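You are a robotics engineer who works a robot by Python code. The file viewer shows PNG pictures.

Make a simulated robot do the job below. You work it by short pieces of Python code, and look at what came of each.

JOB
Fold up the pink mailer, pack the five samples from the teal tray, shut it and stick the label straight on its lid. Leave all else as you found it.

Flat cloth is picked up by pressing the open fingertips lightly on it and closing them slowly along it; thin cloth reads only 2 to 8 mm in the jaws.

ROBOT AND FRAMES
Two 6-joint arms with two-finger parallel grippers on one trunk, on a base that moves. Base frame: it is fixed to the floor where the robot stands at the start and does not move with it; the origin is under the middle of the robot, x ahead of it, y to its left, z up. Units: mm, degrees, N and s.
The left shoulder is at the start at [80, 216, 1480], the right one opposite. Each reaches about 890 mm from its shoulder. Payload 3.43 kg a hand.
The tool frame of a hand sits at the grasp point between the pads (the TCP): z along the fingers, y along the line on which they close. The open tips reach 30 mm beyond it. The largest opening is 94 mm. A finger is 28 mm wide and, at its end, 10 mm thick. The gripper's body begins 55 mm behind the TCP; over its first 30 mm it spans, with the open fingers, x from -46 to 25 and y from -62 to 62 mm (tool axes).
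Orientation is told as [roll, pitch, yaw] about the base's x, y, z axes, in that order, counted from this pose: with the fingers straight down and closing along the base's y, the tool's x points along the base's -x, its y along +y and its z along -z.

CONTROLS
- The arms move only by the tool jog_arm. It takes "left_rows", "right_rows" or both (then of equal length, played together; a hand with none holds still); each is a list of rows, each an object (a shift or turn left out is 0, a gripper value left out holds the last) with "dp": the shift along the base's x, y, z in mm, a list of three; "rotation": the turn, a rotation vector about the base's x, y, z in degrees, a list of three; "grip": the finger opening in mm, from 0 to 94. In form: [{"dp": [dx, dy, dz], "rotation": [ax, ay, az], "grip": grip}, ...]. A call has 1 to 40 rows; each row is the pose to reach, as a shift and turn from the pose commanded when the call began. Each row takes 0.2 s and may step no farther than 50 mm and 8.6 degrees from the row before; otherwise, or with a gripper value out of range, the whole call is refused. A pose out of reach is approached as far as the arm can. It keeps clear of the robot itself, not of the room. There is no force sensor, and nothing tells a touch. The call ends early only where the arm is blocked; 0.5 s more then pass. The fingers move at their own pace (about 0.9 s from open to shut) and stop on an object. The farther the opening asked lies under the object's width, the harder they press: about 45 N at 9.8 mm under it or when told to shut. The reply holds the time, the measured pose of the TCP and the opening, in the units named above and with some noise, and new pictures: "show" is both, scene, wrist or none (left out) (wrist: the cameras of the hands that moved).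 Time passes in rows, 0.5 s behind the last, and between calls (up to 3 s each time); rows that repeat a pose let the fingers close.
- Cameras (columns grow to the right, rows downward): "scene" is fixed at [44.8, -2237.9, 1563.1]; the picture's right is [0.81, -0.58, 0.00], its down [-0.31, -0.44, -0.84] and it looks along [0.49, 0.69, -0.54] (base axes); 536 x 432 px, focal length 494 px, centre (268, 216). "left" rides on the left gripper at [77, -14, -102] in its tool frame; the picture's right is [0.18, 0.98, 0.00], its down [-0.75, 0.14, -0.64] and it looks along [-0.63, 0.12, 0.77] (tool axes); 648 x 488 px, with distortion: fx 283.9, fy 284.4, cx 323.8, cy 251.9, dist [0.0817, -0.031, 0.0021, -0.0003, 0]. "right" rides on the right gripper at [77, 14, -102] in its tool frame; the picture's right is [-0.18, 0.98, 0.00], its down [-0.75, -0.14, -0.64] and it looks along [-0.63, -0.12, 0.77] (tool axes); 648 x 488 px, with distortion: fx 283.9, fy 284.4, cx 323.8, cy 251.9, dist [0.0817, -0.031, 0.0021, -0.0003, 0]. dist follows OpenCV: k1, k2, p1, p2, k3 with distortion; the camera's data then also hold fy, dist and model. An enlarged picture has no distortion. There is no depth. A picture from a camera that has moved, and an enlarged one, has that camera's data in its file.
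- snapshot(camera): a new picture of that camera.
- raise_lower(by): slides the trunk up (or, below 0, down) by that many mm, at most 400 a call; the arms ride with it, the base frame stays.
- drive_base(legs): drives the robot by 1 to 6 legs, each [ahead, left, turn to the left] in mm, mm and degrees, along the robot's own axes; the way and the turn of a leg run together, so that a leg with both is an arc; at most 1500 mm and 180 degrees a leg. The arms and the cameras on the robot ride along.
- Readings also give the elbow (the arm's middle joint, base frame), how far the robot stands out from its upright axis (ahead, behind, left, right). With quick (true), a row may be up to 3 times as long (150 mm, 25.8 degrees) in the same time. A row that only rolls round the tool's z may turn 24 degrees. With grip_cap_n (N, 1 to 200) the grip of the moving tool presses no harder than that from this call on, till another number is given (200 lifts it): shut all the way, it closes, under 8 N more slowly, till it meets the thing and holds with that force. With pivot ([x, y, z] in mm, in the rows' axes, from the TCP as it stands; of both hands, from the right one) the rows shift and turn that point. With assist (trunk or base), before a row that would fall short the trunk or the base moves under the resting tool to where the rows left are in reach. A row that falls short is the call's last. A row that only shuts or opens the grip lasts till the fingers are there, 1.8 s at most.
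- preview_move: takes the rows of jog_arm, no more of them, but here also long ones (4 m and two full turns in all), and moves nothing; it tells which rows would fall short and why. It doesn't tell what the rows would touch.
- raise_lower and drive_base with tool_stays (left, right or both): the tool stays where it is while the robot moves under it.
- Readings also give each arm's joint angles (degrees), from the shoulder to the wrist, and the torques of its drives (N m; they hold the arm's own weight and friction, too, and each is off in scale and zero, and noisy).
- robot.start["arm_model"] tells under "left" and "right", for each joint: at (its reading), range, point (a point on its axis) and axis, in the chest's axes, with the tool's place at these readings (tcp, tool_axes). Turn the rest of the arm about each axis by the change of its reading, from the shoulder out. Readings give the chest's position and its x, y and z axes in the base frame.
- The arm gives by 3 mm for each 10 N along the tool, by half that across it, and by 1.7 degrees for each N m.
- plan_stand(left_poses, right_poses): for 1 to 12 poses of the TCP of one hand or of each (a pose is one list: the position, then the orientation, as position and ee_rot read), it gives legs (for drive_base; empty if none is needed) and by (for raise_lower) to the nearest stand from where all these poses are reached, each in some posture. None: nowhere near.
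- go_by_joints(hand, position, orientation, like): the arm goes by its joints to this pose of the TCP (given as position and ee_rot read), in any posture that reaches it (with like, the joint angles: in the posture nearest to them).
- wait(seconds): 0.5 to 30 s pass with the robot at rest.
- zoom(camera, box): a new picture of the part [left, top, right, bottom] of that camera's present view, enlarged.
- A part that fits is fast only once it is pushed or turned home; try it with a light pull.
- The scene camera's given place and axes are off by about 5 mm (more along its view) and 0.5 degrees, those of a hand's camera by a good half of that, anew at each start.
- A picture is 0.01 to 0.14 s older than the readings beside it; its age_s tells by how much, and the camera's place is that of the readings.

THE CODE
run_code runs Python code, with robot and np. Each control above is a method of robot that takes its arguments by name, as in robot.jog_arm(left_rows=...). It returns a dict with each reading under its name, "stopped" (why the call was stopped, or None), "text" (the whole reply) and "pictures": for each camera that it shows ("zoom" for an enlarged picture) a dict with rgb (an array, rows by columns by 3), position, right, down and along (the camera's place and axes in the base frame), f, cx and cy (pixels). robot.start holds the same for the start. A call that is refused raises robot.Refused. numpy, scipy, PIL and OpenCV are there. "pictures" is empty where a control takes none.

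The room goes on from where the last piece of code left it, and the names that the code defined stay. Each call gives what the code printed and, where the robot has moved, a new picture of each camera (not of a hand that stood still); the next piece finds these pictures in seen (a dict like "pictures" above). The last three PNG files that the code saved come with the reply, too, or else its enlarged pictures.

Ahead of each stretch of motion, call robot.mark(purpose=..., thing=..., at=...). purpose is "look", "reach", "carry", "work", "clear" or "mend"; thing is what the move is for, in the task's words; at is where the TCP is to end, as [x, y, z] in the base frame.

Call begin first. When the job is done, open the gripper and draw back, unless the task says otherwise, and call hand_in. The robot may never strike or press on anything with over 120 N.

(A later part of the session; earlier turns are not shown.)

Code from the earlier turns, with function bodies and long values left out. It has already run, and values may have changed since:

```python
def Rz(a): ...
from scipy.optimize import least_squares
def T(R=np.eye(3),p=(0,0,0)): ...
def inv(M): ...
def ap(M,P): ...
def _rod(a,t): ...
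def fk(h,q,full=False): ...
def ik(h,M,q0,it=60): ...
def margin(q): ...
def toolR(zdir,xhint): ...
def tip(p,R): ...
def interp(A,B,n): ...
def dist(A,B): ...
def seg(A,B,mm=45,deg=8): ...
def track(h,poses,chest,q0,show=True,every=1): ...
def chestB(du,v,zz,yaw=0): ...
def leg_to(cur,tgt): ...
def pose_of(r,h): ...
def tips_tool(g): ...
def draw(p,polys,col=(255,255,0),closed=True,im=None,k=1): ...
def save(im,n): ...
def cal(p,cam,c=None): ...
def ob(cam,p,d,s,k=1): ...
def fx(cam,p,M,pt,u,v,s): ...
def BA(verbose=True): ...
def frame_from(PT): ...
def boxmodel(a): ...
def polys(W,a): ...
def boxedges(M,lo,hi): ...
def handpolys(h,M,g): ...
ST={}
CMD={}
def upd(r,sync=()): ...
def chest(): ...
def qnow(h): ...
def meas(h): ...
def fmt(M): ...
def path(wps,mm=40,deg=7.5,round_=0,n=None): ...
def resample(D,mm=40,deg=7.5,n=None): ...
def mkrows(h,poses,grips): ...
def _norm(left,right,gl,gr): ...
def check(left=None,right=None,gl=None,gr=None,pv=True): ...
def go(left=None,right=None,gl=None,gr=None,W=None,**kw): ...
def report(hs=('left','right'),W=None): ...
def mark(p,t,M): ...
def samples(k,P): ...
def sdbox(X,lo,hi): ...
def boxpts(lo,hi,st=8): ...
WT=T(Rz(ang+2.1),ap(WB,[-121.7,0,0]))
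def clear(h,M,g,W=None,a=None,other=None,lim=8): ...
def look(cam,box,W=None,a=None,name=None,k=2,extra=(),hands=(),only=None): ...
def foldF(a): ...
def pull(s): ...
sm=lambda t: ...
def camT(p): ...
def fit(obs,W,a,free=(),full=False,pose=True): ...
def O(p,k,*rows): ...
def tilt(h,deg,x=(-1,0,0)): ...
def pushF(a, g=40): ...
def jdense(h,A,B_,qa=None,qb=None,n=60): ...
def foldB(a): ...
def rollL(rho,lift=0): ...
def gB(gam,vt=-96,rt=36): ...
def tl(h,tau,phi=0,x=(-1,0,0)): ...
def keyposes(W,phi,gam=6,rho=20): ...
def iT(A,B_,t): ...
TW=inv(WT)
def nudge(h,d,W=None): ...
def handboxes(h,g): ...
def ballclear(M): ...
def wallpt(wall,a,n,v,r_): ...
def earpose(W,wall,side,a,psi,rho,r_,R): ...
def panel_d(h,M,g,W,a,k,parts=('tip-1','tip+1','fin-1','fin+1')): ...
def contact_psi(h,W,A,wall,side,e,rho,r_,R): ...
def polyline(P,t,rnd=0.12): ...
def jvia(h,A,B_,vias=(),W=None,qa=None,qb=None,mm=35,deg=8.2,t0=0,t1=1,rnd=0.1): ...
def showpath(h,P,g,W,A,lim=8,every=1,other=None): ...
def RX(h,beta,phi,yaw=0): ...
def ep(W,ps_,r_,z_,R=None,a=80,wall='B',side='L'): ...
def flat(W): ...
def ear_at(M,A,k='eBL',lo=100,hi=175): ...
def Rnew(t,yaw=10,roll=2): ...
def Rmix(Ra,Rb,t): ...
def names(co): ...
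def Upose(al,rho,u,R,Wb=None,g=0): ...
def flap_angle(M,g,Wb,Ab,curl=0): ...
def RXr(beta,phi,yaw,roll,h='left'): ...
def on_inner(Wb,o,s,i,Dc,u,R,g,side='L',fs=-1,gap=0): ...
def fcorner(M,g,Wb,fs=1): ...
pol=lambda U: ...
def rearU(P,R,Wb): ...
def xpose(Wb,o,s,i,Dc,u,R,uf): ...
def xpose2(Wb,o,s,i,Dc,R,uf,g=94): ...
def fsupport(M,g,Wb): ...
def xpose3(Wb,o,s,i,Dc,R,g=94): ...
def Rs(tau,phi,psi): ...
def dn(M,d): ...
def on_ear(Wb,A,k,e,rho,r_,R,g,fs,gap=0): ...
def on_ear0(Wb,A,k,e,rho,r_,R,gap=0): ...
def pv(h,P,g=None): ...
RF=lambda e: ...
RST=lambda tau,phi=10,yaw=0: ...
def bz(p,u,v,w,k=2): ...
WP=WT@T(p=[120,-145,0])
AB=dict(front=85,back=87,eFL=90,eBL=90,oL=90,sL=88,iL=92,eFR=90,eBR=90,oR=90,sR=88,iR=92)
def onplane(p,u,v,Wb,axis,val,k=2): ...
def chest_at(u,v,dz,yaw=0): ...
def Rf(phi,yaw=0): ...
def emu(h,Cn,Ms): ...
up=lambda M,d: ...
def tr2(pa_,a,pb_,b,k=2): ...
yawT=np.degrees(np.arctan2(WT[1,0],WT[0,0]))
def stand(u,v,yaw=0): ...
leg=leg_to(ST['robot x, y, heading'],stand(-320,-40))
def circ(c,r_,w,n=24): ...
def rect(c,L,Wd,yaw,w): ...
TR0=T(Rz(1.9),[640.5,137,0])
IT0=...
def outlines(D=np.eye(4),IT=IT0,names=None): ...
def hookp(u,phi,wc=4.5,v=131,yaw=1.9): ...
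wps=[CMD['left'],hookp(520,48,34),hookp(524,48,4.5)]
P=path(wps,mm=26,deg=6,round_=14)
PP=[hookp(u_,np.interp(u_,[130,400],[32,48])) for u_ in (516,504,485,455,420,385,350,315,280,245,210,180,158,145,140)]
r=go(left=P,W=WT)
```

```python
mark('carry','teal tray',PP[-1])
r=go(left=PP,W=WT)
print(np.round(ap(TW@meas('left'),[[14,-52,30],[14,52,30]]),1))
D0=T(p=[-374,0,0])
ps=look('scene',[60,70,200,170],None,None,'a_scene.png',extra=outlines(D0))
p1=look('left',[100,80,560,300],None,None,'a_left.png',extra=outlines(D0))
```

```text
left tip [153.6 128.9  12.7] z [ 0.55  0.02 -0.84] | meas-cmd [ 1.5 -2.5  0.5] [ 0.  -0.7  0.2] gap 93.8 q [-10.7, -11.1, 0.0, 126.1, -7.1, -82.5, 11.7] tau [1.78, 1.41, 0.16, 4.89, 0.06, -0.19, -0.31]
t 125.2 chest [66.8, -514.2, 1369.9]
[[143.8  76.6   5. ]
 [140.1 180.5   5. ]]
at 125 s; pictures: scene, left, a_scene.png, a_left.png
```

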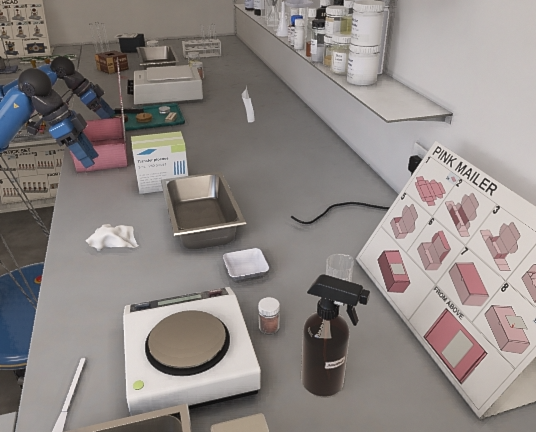

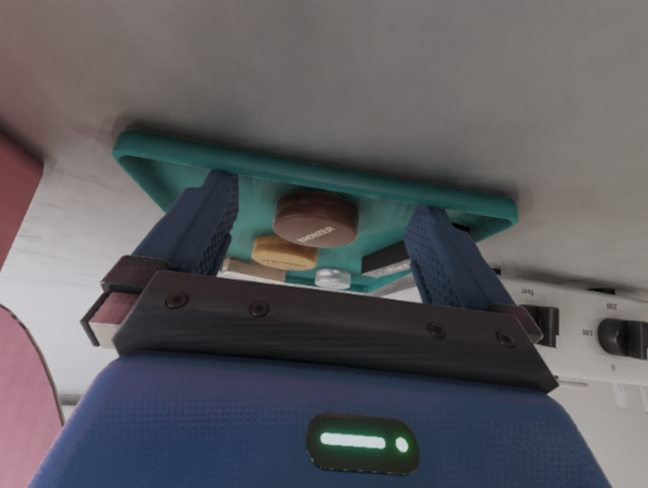

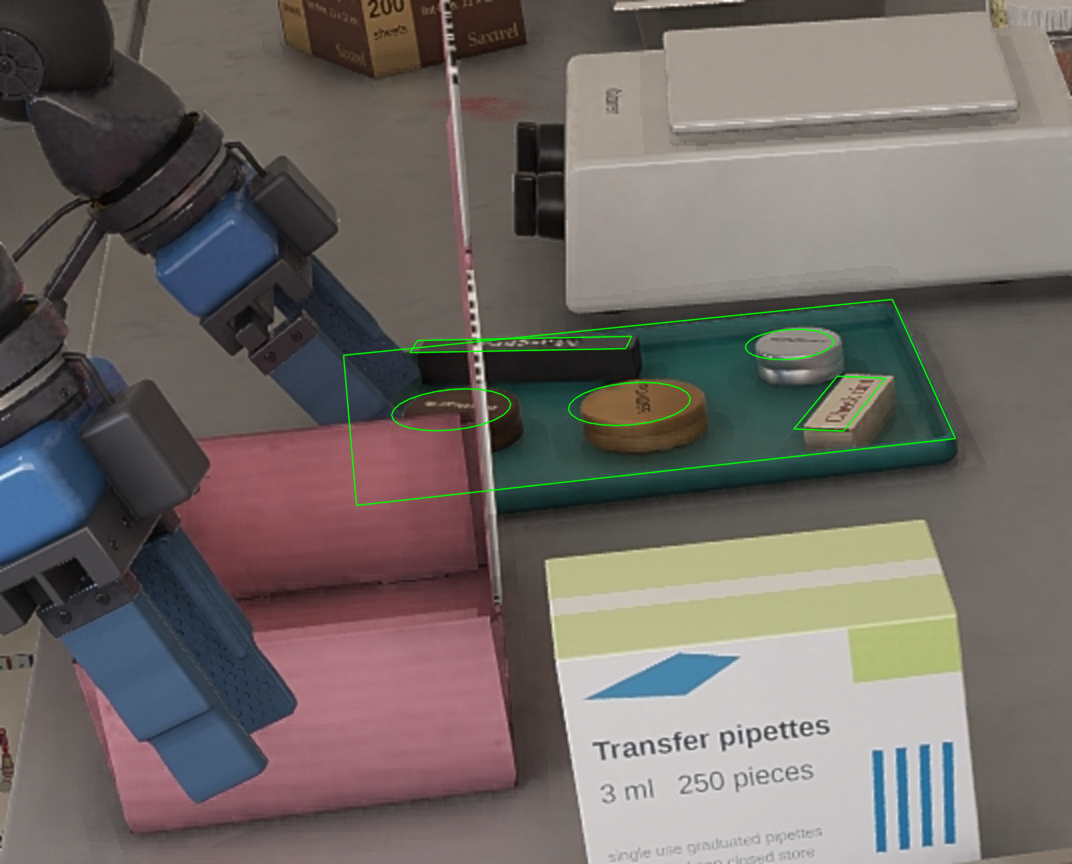

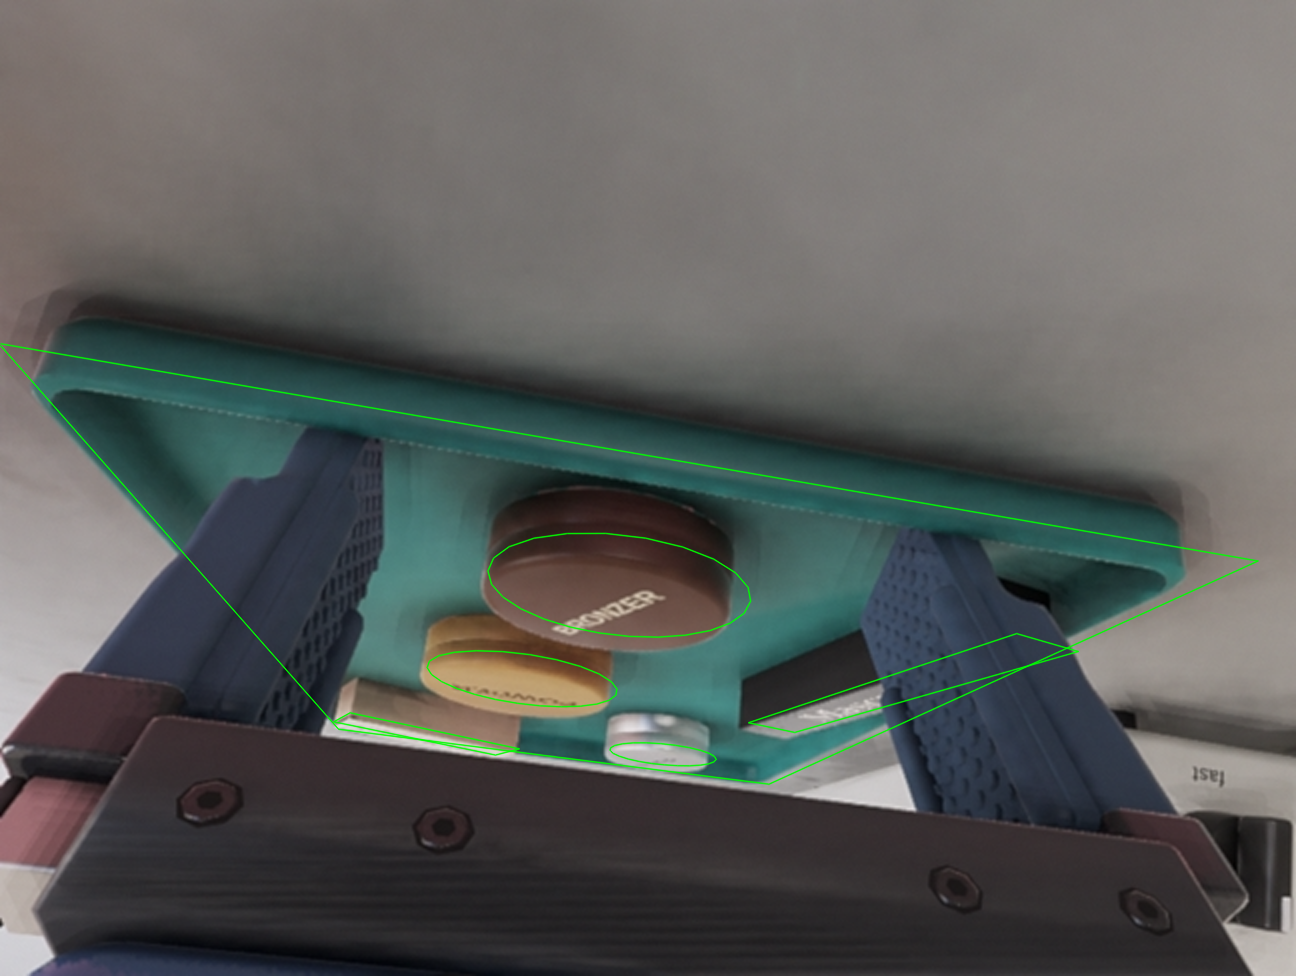

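```python
IT0['powder']['d']=59; IT0['powder']['c']=(634.5,115)
D0=T(p=[-369.5,-2,0])
ps=look('scene',[110,95,190,135],None,None,'a_scene.png',extra=outlines(D0))
p1=look('left',[200,160,440,300],None,None,'a_left.png',extra=outlines(D0))
def shape_pts(n_,x,y,yaw):
    it=IT0[n_]
    if 'd' in it: return circ((x,y),it['d']/2,0,20)[:-1,:2]
    P_=rect((x,y),it['L'],it['Wd'],yaw,0)[:,:2]; return np.concatenate([np.linspace(a_,b_,7)[:-1] for a_,b_ in zip(P_[:-1],P_[1:])])
def sd_item(n_,x,y,yaw,P_):
    it=IT0[n_]; Q=P_-[x,y]
    if 'd' in it: return np.linalg.norm(Q,axis=1)-it['d']/2
    Q=np.abs(Q@Rz(yaw)[:2,:2])-[it['L']/2,it['Wd']/2]
    return np.linalg.norm(np.maximum(Q,0),axis=1)+np.minimum(Q.max(1),0)
FP=np.array([[a_,b_] for a_ in(-16,-8,0,8,14) for b_ in(0,11)])
def score(x,order):
    X=x.reshape(-1,3); s=[]
    for i,n_ in enumerate(order):
        u_,v_,yw=X[i]; it=IT0[n_]; g=(it.get('d') or it['Wd'])+7; R2=Rz(yw)[:2,:2]
        P_=shape_pts(n_,u_,v_,yw); s+=[P_[:,0].min()+55,69-P_[:,0].max(),93-np.abs(P_[:,1]).max()]
        F=np.r_[FP+[0,g/2],-FP*[-1,1]-[0,g/2]]@R2.T+[u_,v_]
        root=np.array([[a_,b_] for a_ in(-36,-6) for b_ in(-g/2-16,g/2+16)])@R2.T+[u_,v_]
        rail=np.array([[a_,b_] for a_ in(-60,-2) for b_ in(-64,64)])@R2.T+[u_,v_]
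        s+=[70-np.abs(F[:,0]).max(),105-np.abs(F[:,1]).max(),73-np.abs(root[:,0]).max(),105-np.abs(root[:,1]).max(),72-rail[:,0].max(),(yw+92)+8,(12-yw)+8]
        for j in range(i):
            s+=[sd_item(order[j],*X[j],P_).min(),sd_item(n_,u_,v_,yw,shape_pts(order[j],*X[j])).min(),sd_item(order[j],*X[j],F).min()]
    s=np.array(s); return s
from scipy.optimize import minimize
import time
rng=np.random.default_rng(0); best=[]; t0=time.time()
orders=[['bronzer','powder','balm','mascara','tint'],['bronzer','powder','mascara','balm','tint'],['bronzer','mascara','powder','balm','tint'],['bronzer','powder','mascara','tint','balm']]
while time.time()-t0<40:
    order=orders[rng.integers(4)]
    x0=np.c_[rng.uniform(-35,40,5),rng.uniform(-70,70,5),rng.choice([0,-40,-85],5)].ravel()
    res=least_squares(lambda x:np.maximum(8-score(x,order),0),x0,max_nfev=25)
    best.append((score(res.x,order).min(),order,np.round(res.x.reshape(-1,3)).tolist()))
best.sort(key=lambda t:-t[0]); print(len(best))
for b_ in best[:6]: print(b_)
```

```text
22
(np.float64(1.8652467859128876), ['bronzer', 'powder', 'mascara', 'tint', 'balm'], [[-25.0, 24.0, -4.0], [38.0, 17.0, 7.0], [10.0, 73.0, 5.0], [25.0, -63.0, 12.0], [-13.0, -31.0, -50.0]])
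(np.float64(-2.000610242289916), ['bronzer', 'powder', 'mascara', 'tint', 'balm'], [[34.0, -11.0, -24.0], [34.0, -11.0, -23.0], [4.0, -64.0, 13.0], [-14.0, 42.0, -43.0], [40.0, 61.0, 13.0]])
(np.float64(-3.2502394393325638), ['bronzer', 'powder', 'mascara', 'tint', 'balm'], [[-21.0, 64.0, -90.0], [30.0, -32.0, -30.0], [12.0, 22.0, 1.0], [-32.0, -8.0, -91.0], [-23.0, -71.0, -95.0]])
(np.float64(-5.979243003358217), ['bronzer', 'powder', 'balm', 'mascara', 'tint'], [[-20.0, -58.0, -16.0], [3.0, 65.0, -90.0], [42.0, -28.0, -16.0], [7.0, 17.0, -9.0], [-17.0, -9.0, -9.0]])
(np.float64(-6.033987889453002), ['bronzer', 'powder', 'mascara', 'balm', 'tint'], [[-21.0, 62.0, -90.0], [26.0, 14.0, -40.0], [-36.0, -31.0, -92.0], [-21.0, 62.0, 10.0], [6.0, -55.0, -80.0]])
(np.float64(-7.707198394182916), ['bronzer', 'powder', 'mascara', 'balm', 'tint'], [[12.0, 66.0, -88.0], [-15.0, -49.0, 4.0], [17.0, 6.0, -47.0], [-35.0, 20.0, 1.0], [25.0, -2.0, -48.0]])
at 125 s; pictures: a_scene.png, a_left.png
```

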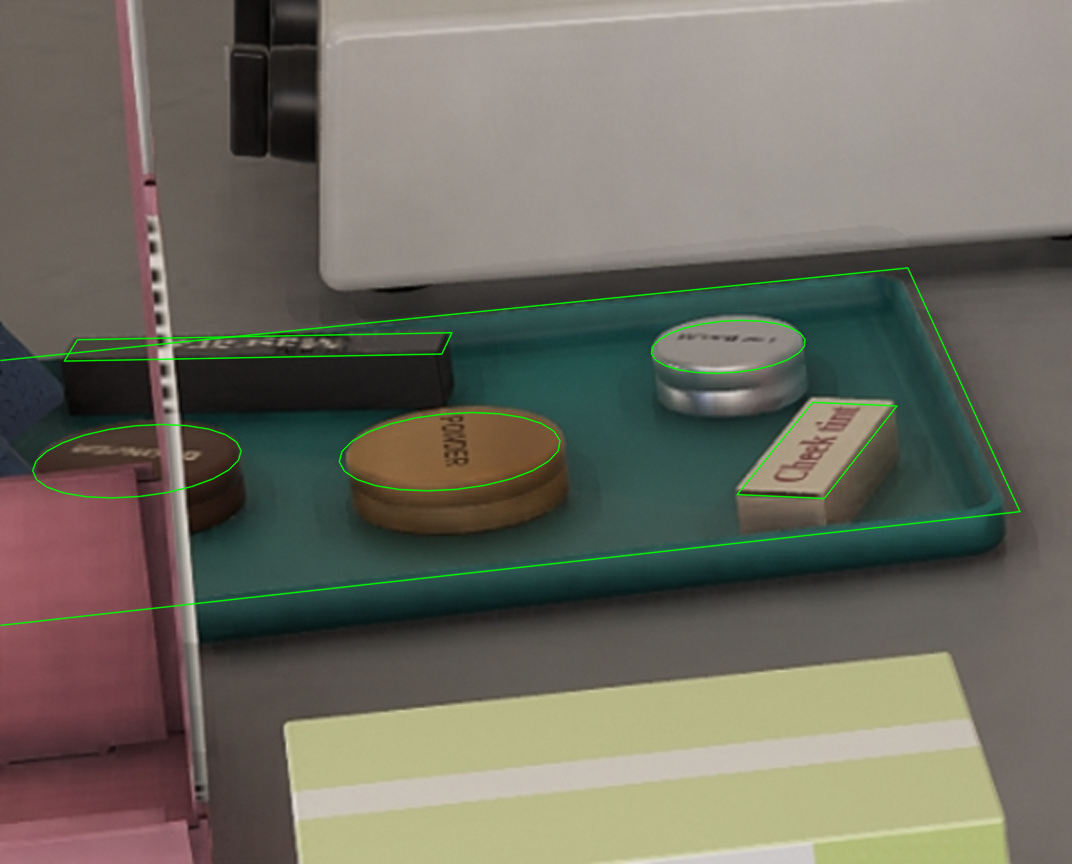

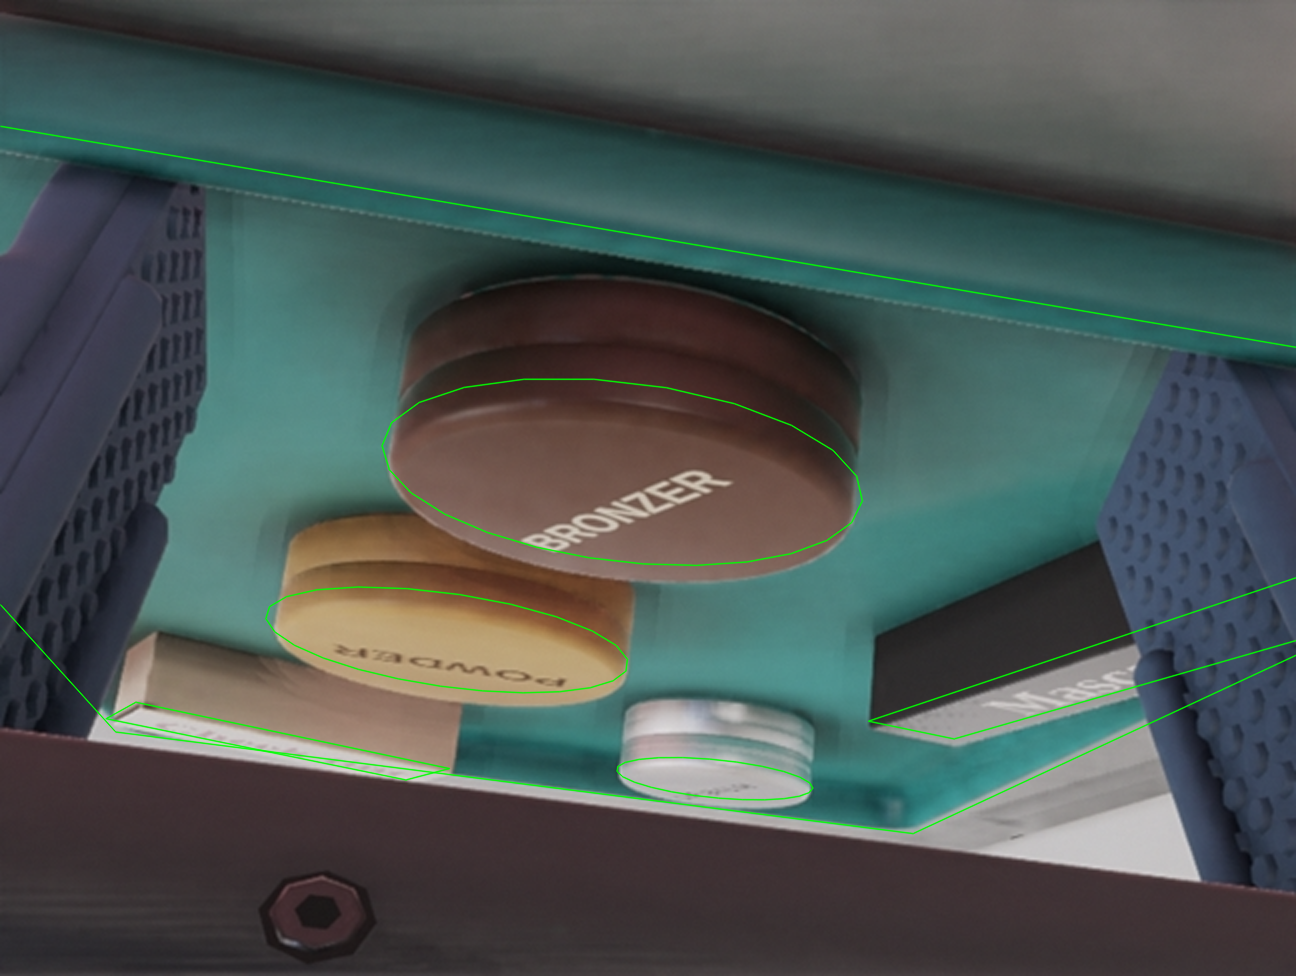

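```python
LAY=dict(bronzer=(-27,-56),powder=(36,-52),balm=(-31,16),tint=(29,20),mascara=(8,71))
for o_ in (['bronzer','powder','balm','tint','mascara'],['bronzer','powder','mascara','balm','tint']):
    print(np.round(np.sort(score(np.array([[*LAY[n_],0] for n_ in o_],float).ravel(),o_))[:8],1))
def grasp_pose(n_,phi=18,yaw=None,w=4.8,fw=4,along=0):
    it=IT0[n_]; yaw=it.get('yaw',0) if yaw is None else yaw
    c=ap(D0,[*it['c'],0])+Rz(yaw)@[fw+along,0,0]
    return WT@tip([c[0],c[1],w+14*np.sin(np.radians(phi))],Rf(phi,yaw))
def place_pose(n_,phi=18,yaw=0,w=3.7,fw=4,along=0):
    c=np.array([*LAY[n_],0.])+Rz(yaw)@[fw+along,0,0]
    return WP@tip([c[0],c[1],w+14*np.sin(np.radians(phi))],Rf(phi,yaw))
def tipT(M): return ap(TW@M,[0,0,30])
def hover(Mp,w=104,phi=27,yaw=0,du=-6):
    t_=tipT(Mp); return WT@tip([t_[0]+du,t_[1],w],Rf(phi,yaw))
def carry_path(Mg,Mp,vias,mm=40):
    P=path([Mg,up(Mg,30)]+vias+[hover(Mp),up(Mp,42),up(Mp,8)],mm=mm,deg=7,round_=22)
    return P+[Mp]
def itemclear(P,Mg,n_):
    it=IT0[n_]; X=np.r_[[ap(D0,circ(it['c'],it['d']/2,w_) if 'd' in it else rect(it['c'],it['L'],it['Wd'],it['yaw'],w_)) for w_ in(3.8,19.5)]].reshape(-1,3)
    if 'd' not in it: X=np.concatenate([np.linspace(a_,b_,8) for a_,b_ in zip(X[:-1],X[1:])])
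    X=ap(inv(Mg)@WT,X); D=path([Mg]+P,mm=8,deg=3); best=(1e9,)
    S=np.concatenate([ap(Mk,samples(k,Q)) for k,(Mk,Q) in boxmodel(AB).items() if k!='floor'])
    from scipy.spatial import cKDTree
    tr_=cKDTree(S)
    return round(min(tr_.query(ap(inv(WP)@M,X))[0].min() for M in D)-1.35,1)
def worst(h,P,g,Wb,A,lim=10,start=None):
    o={}
    for M in path([start if start is not None else CMD[h]]+P,mm=12,deg=4):
        for k,v in clear(h,M,g,Wb,A,lim=lim,other=(meas('right' if h=='left' else 'left'),38)).items():
            if 'bench' in k and k[:3]=='tip' or 'floor' in k and k[:3]=='tip': continue
            o[k]=min(o.get(k,99),v)
    return o
Mg=grasp_pose('bronzer'); Mp=place_pose('bronzer')
Pg=path([CMD['left'],Mg],mm=14,deg=6)
Pc=carry_path(Mg,Mp,[WT@tip([135,60,105],Rf(28))])
print([np.round(tipT(M)).tolist() for M in Pg+Pc]); print(itemclear(Pc,Mg,'bronzer'),worst('left',Pc,62,WP,AB,start=Mg))
check(left=Pg+Pc)
```

```text
[0.5 2.  2.5 3.5 3.5 3.5 4.  5. ]
[0.5 2.  2.5 3.5 3.5 3.5 4.  5. ]
[[163.0, 130.0, 11.0], [175.0, 130.0, 10.0], [186.0, 129.0, 9.0], [180.0, 120.0, 46.0], [162.0, 96.0, 71.0], [143.0, 70.0, 95.0], [131.0, 35.0, 105.0], [124.0, -4.0, 105.0], [118.0, -43.0, 105.0], [111.0, -82.0, 104.0], [104.0, -121.0, 104.0], [98.0, -161.0, 104.0], [93.0, -197.0, 96.0], [96.0, -201.0, 56.0], [97.0, -201.0, 16.0], [97.0, -201.0, 8.0]]
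15.7 {'tip-1/sR': 8.2, 'fin-1/sR': 2.2, 'tip-1/iR': 8.2, 'fin-1/iR': 2.2, 'fin-1/eFR': 5.9, 'fin-1/oR': 8.6, 'rail/front': 8.8, 'rail/eFR': 9.1, 'rail/oR': 7.4, 'rail/sR': 8.0, 'rail/iR': 8.0}
left 16 rows; margin 3 maxstep [8. 5. 7. 6. 7. 5.] err 0.0 end [ -55.   19.   94.  -15. -102.   50.]
left hand would fall short: row 13 (row 13: the arm would meet the robot's body; short by 15.0 mm and 1.0 degrees; another posture of the arm reaches the last pose; with assist the robot looks for a place from which the rows are in reach)
at 125 s; pictures: scene
```

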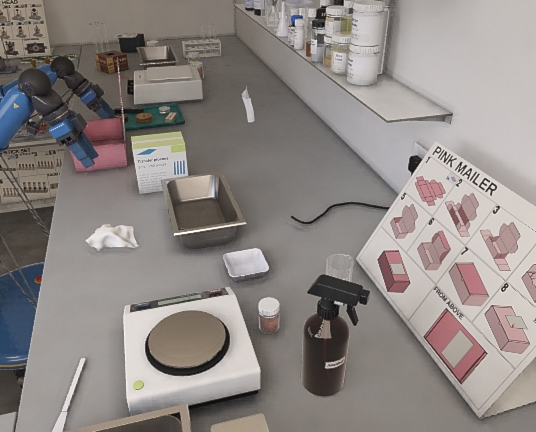

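```python
LAY=dict(bronzer=(-26,-50),powder=(35,-50),balm=(-29,18),tint=(30,22),mascara=(8,70))
YW=dict(bronzer=-22,powder=-20,balm=-10,tint=0,mascara=0)
def carry_path(Mg,Mp,vias,hv,mm=40):
    P=path([Mg,up(Mg,30)]+vias+[hv,up(Mp,42),up(Mp,8)],mm=mm,deg=7,round_=22)
    return P+[Mp]
Mp=place_pose('bronzer',yaw=-22)
Pc=carry_path(Mg,Mp,[WT@tip([135,60,103],Rf(27,-8))],hover(Mp,100,22,-28,0))
print(itemclear(Pc,Mg,'bronzer'),worst('left',Pc,62,WP,AB,start=Mg))
check(left=Pg+Pc)
```

```text
16.9 {'fin-1/sR': 8.2, 'fin-1/iR': 7.7, 'fin-1/front': 3.4, 'rail/front': 7.7}
left 16 rows; margin 4 maxstep [6. 5. 7. 2. 7. 5.] err 0.0 end [-52.  16.  98.  -9. -99.  27.]
every row is in reach
at 125 s; pictures: scene
```

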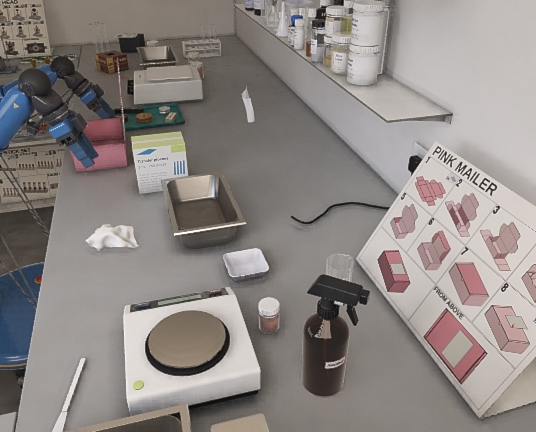

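```python
mark('reach','bronzer sample',Mg)
r=go(left=Pg+[Mg],gl=[80,70,66,0],W=WT,grip_cap_n=20)
p1=look('left',[160,100,500,330],None,None,'a_left.png')
```

```text
left tip [186.3 127.1  10.1] z [ 0.31 -0.   -0.95] | meas-cmd [-0.3 -1.4  0.9] [-0.  -0.2 -0. ] gap 47.3 q [-7.8, 3.9, 0.0, 114.9, -2.4, -100.8, 7.0] tau [2.92, 5.77, 0.31, 5.07, -0.31, 0.38, -0.31]
t 128.4 chest [67.1, -514.2, 1369.7]
at 128 s; pictures: scene, left, a_left.png
```

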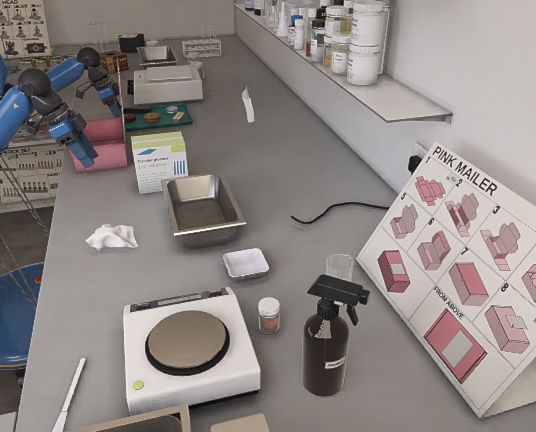

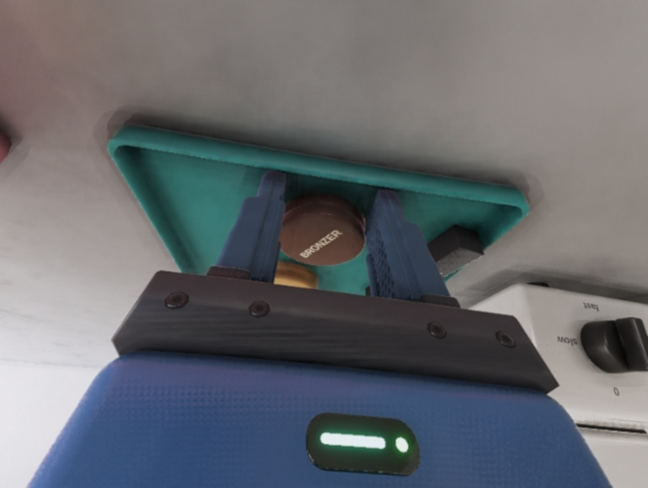

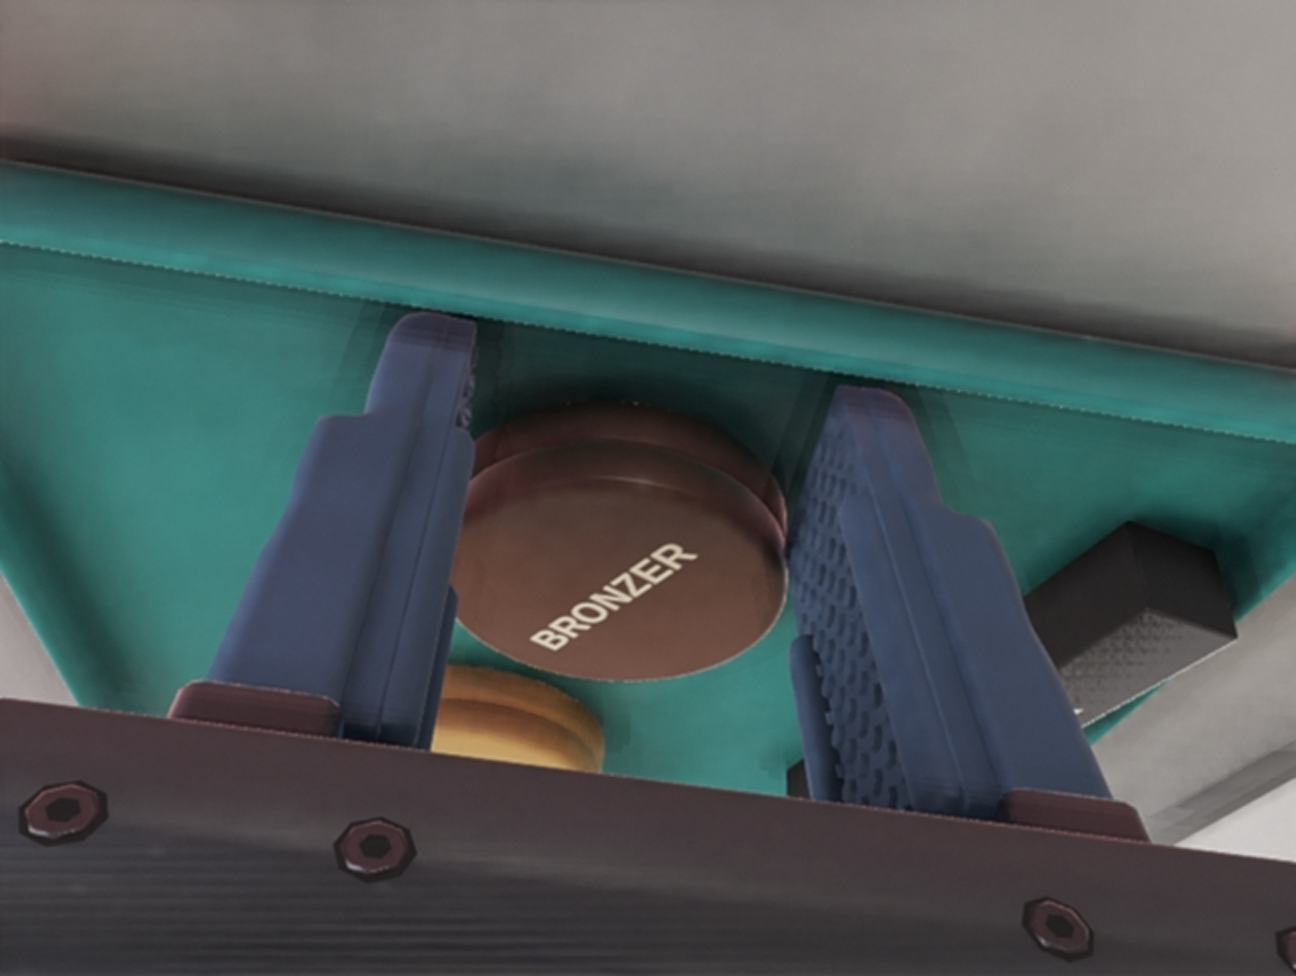

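```python
print(np.round(bz(p1,612,585,19),1),np.round(bz(p1,612,480,18),1),np.round(bz(p1,620,681,18),1),np.round(bz(p1,625,402,4),1))
print(np.round(ap(TW@meas('left'),[[14,-23.6,30],[-14,-23.6,30],[14,23.6,30],[-14,23.6,30]]),1))
p1=look('left',[160,100,500,330],None,None,'a_left.png',extra=outlines(D0),hands=('left',))
ps=look('scene',[100,95,190,140],None,None,'a_scene.png',extra=outlines(D0),hands=('left',))
```

```text
[206.7 127.   19. ] [184.1 123.2  18. ] [236.6 133.2  18. ] [183.9 124.1   4. ]
[[173.  103.6   5.7]
 [199.6 103.5  14.5]
 [173.  150.8   5.7]
 [199.6 150.7  14.5]]
at 128 s; pictures: a_left.png, a_scene.png
```

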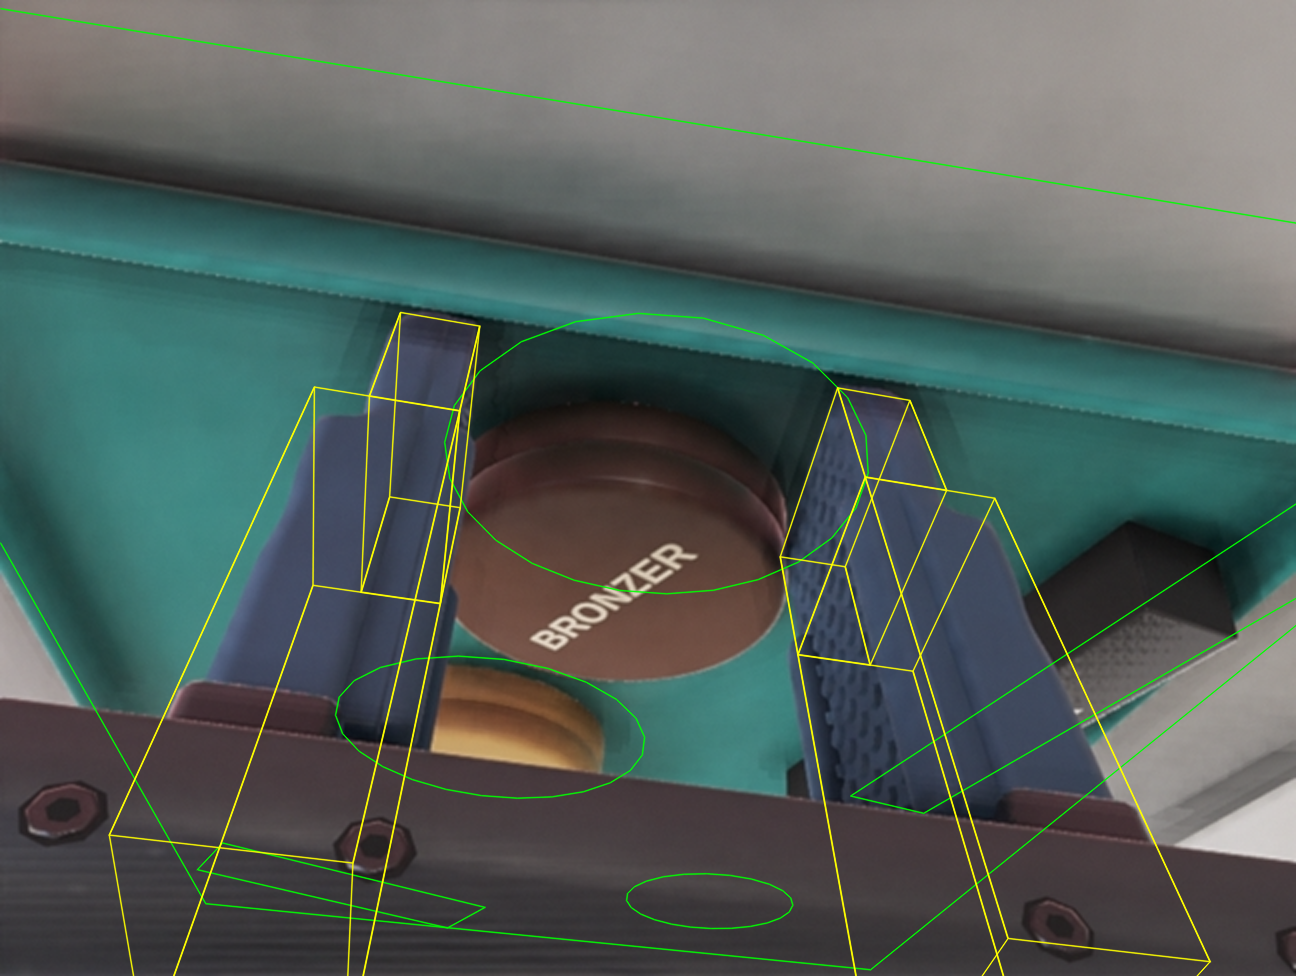

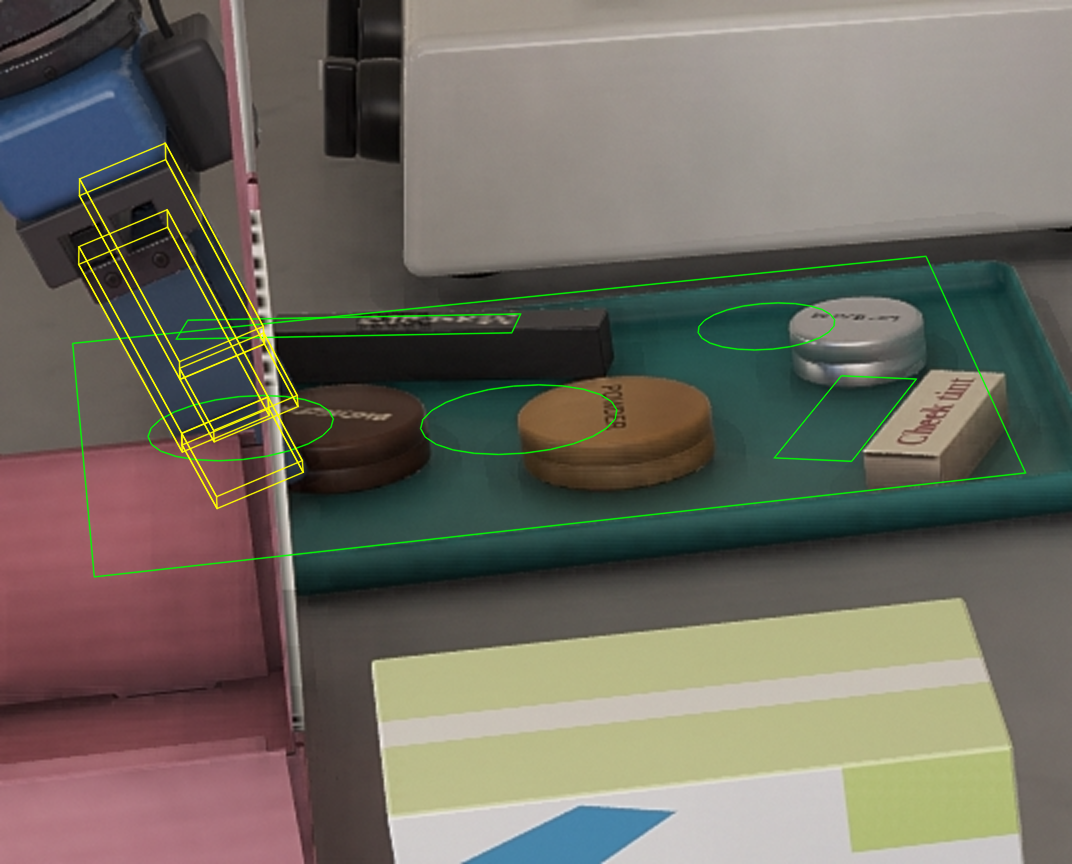

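```python
D0=T(p=[-341,-2.5,0])
p1=look('left',[160,100,500,330],None,None,'a_z.png',extra=outlines(D0))
Mg=grasp_pose('bronzer',w=7.2)@np.eye(4); Mg=WT@T(p=[0,1.2,0])@TW@Mg
Mc=CMD['left']
P=[up(Mc,1),up(Mc,4),iT(up(Mc,4),up(Mg,1.5),.55),Mg,Mg]
mark('mend','bronzer sample',Mg)
r=go(left=P,gl=[68,68,68,68,0],W=WT,grip_cap_n=20)
p1=look('left',[160,100,500,330],None,None,'a_left.png',extra=outlines(D0))
ps=look('scene',[100,95,200,140],None,None,'a_scene.png',extra=outlines(D0))
```

```text
left tip [215.7 127.7  10.2] z [ 0.31 -0.   -0.95] | meas-cmd [ 0.6 -1.6 -1.4] [-0.  -0.1 -0. ] gap 51.8 q [-7.0, 8.1, 0.0, 109.7, -2.3, -99.9, 6.4] tau [1.86, 9.05, 0.54, 7.94, -0.15, 0.5, -0.26]
t 131.0 chest [68.3, -513.1, 1369.8]
at 131 s; pictures: scene, left, a_z.png, a_left.png, a_scene.png
```

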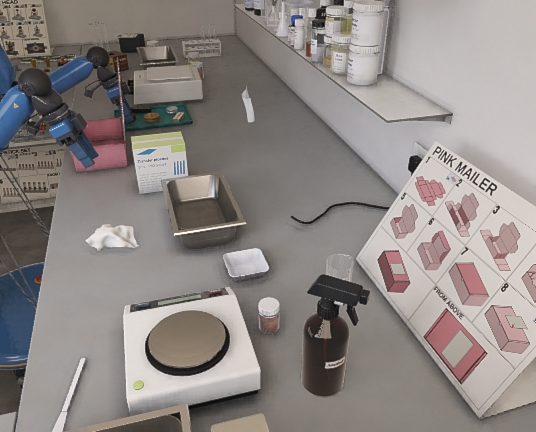

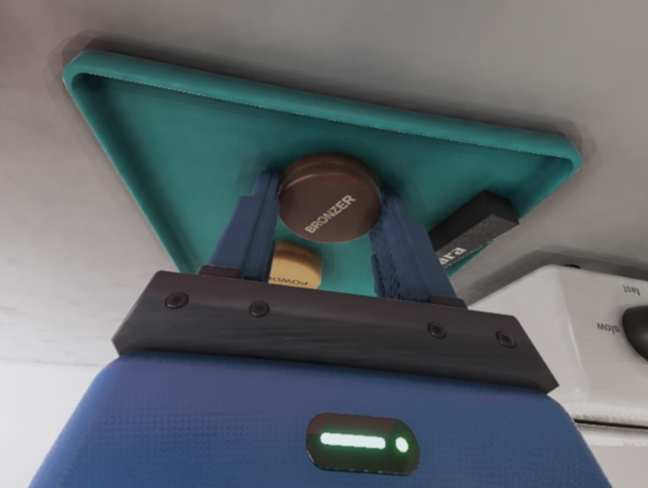

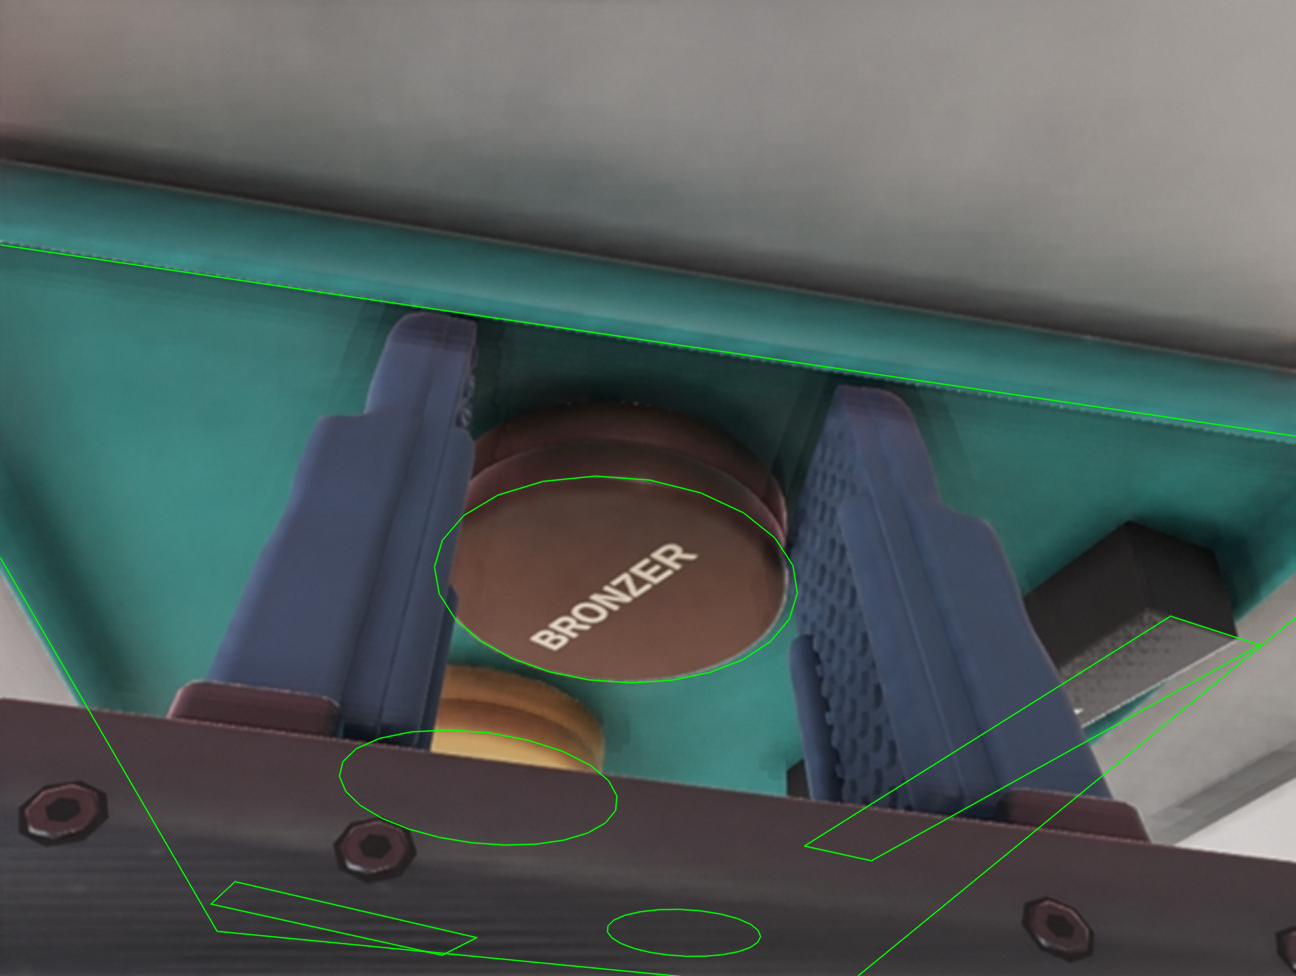

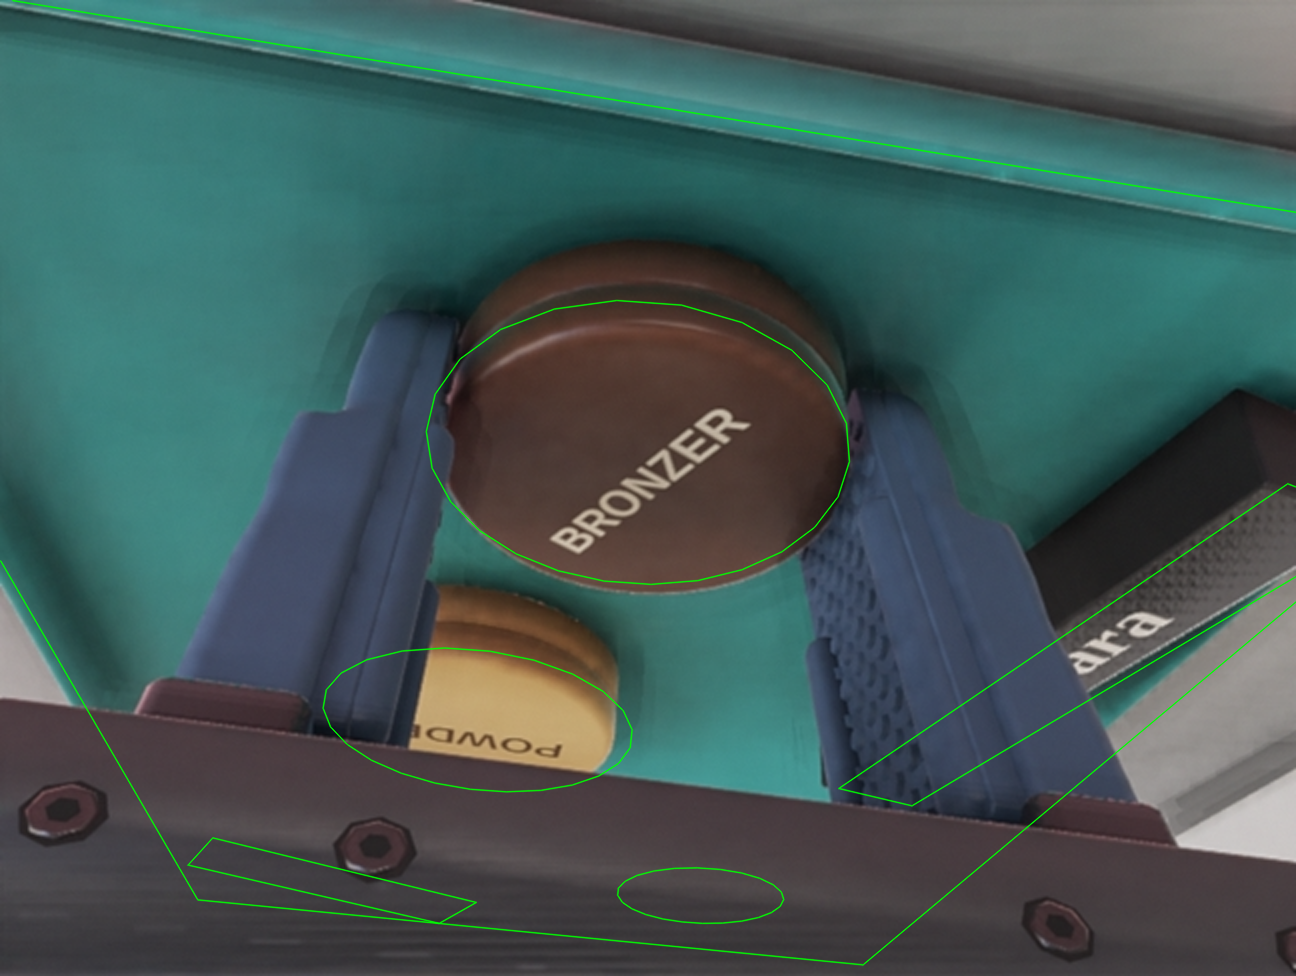

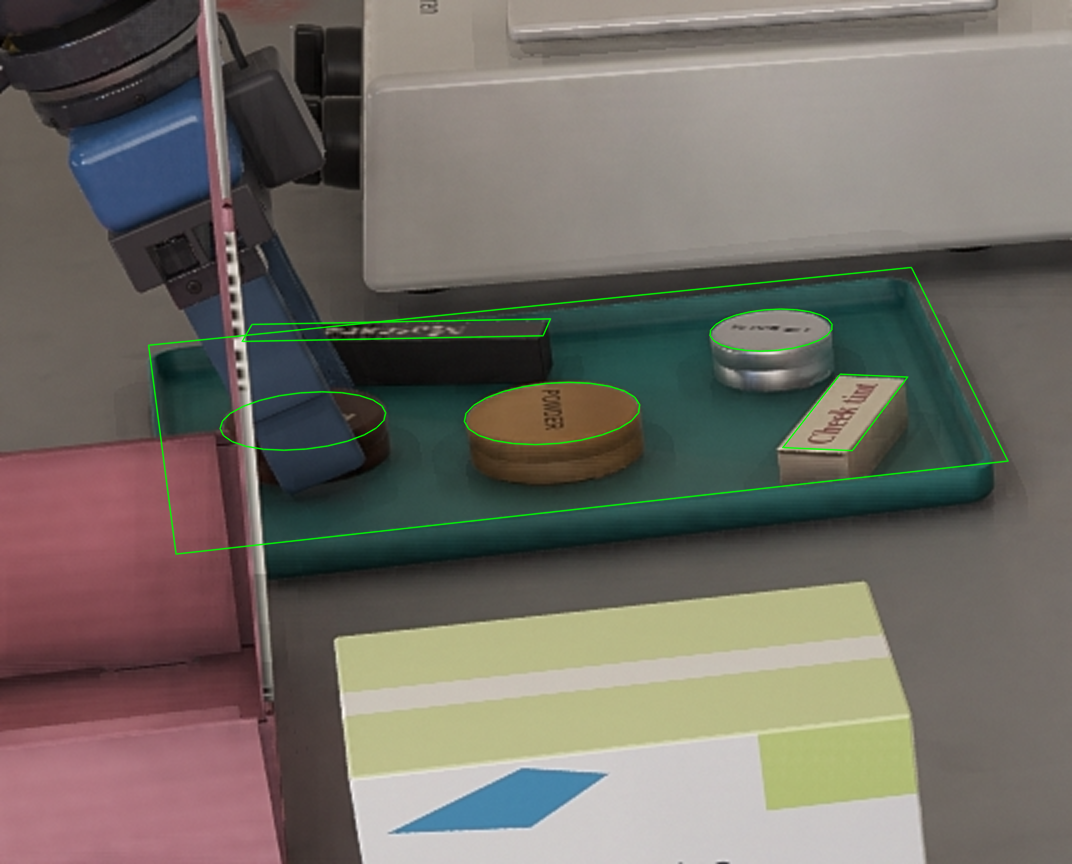

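```python
Mp=place_pose('bronzer',yaw=-14,w=5.8)
Pc=carry_path(Mg,Mp,[WT@tip([140,70,103],Rf(27,-8))],hover(Mp,100,22,-26,0))
print(itemclear(Pc,Mg,'bronzer'),worst('left',Pc,60,WP,AB,start=Mg)); t_=pv('left',Pc); print(t_)
if 'every' in t_:
    mark('carry','bronzer sample',Mp)
    r=go(left=Pc,W=WP)
    p1=look('left',[0,0,648,488],WP,AB,'a_left.png')
```

```text
16.4 {'fin-1/sR': 8.2, 'fin-1/iR': 8.2, 'fin-1/front': 8.8, 'rail/front': 9.8}
every row is in reach
left tip [-23.6 -51.6  10. ] z [ 0.3  -0.08 -0.95] | meas-cmd [-1.5 -0.5 -0.2] [-0.2  0.  -0.2] gap 51.8 q [-52.8, 16.7, 0.0, 97.9, -11.2, -100.1, 35.5] tau [2.29, 11.15, 0.51, 8.0, -0.26, 0.33, -0.33]
t 134.9 chest [68.4, -513.3, 1369.8]
at 135 s; pictures: scene, left, a_left.png
```

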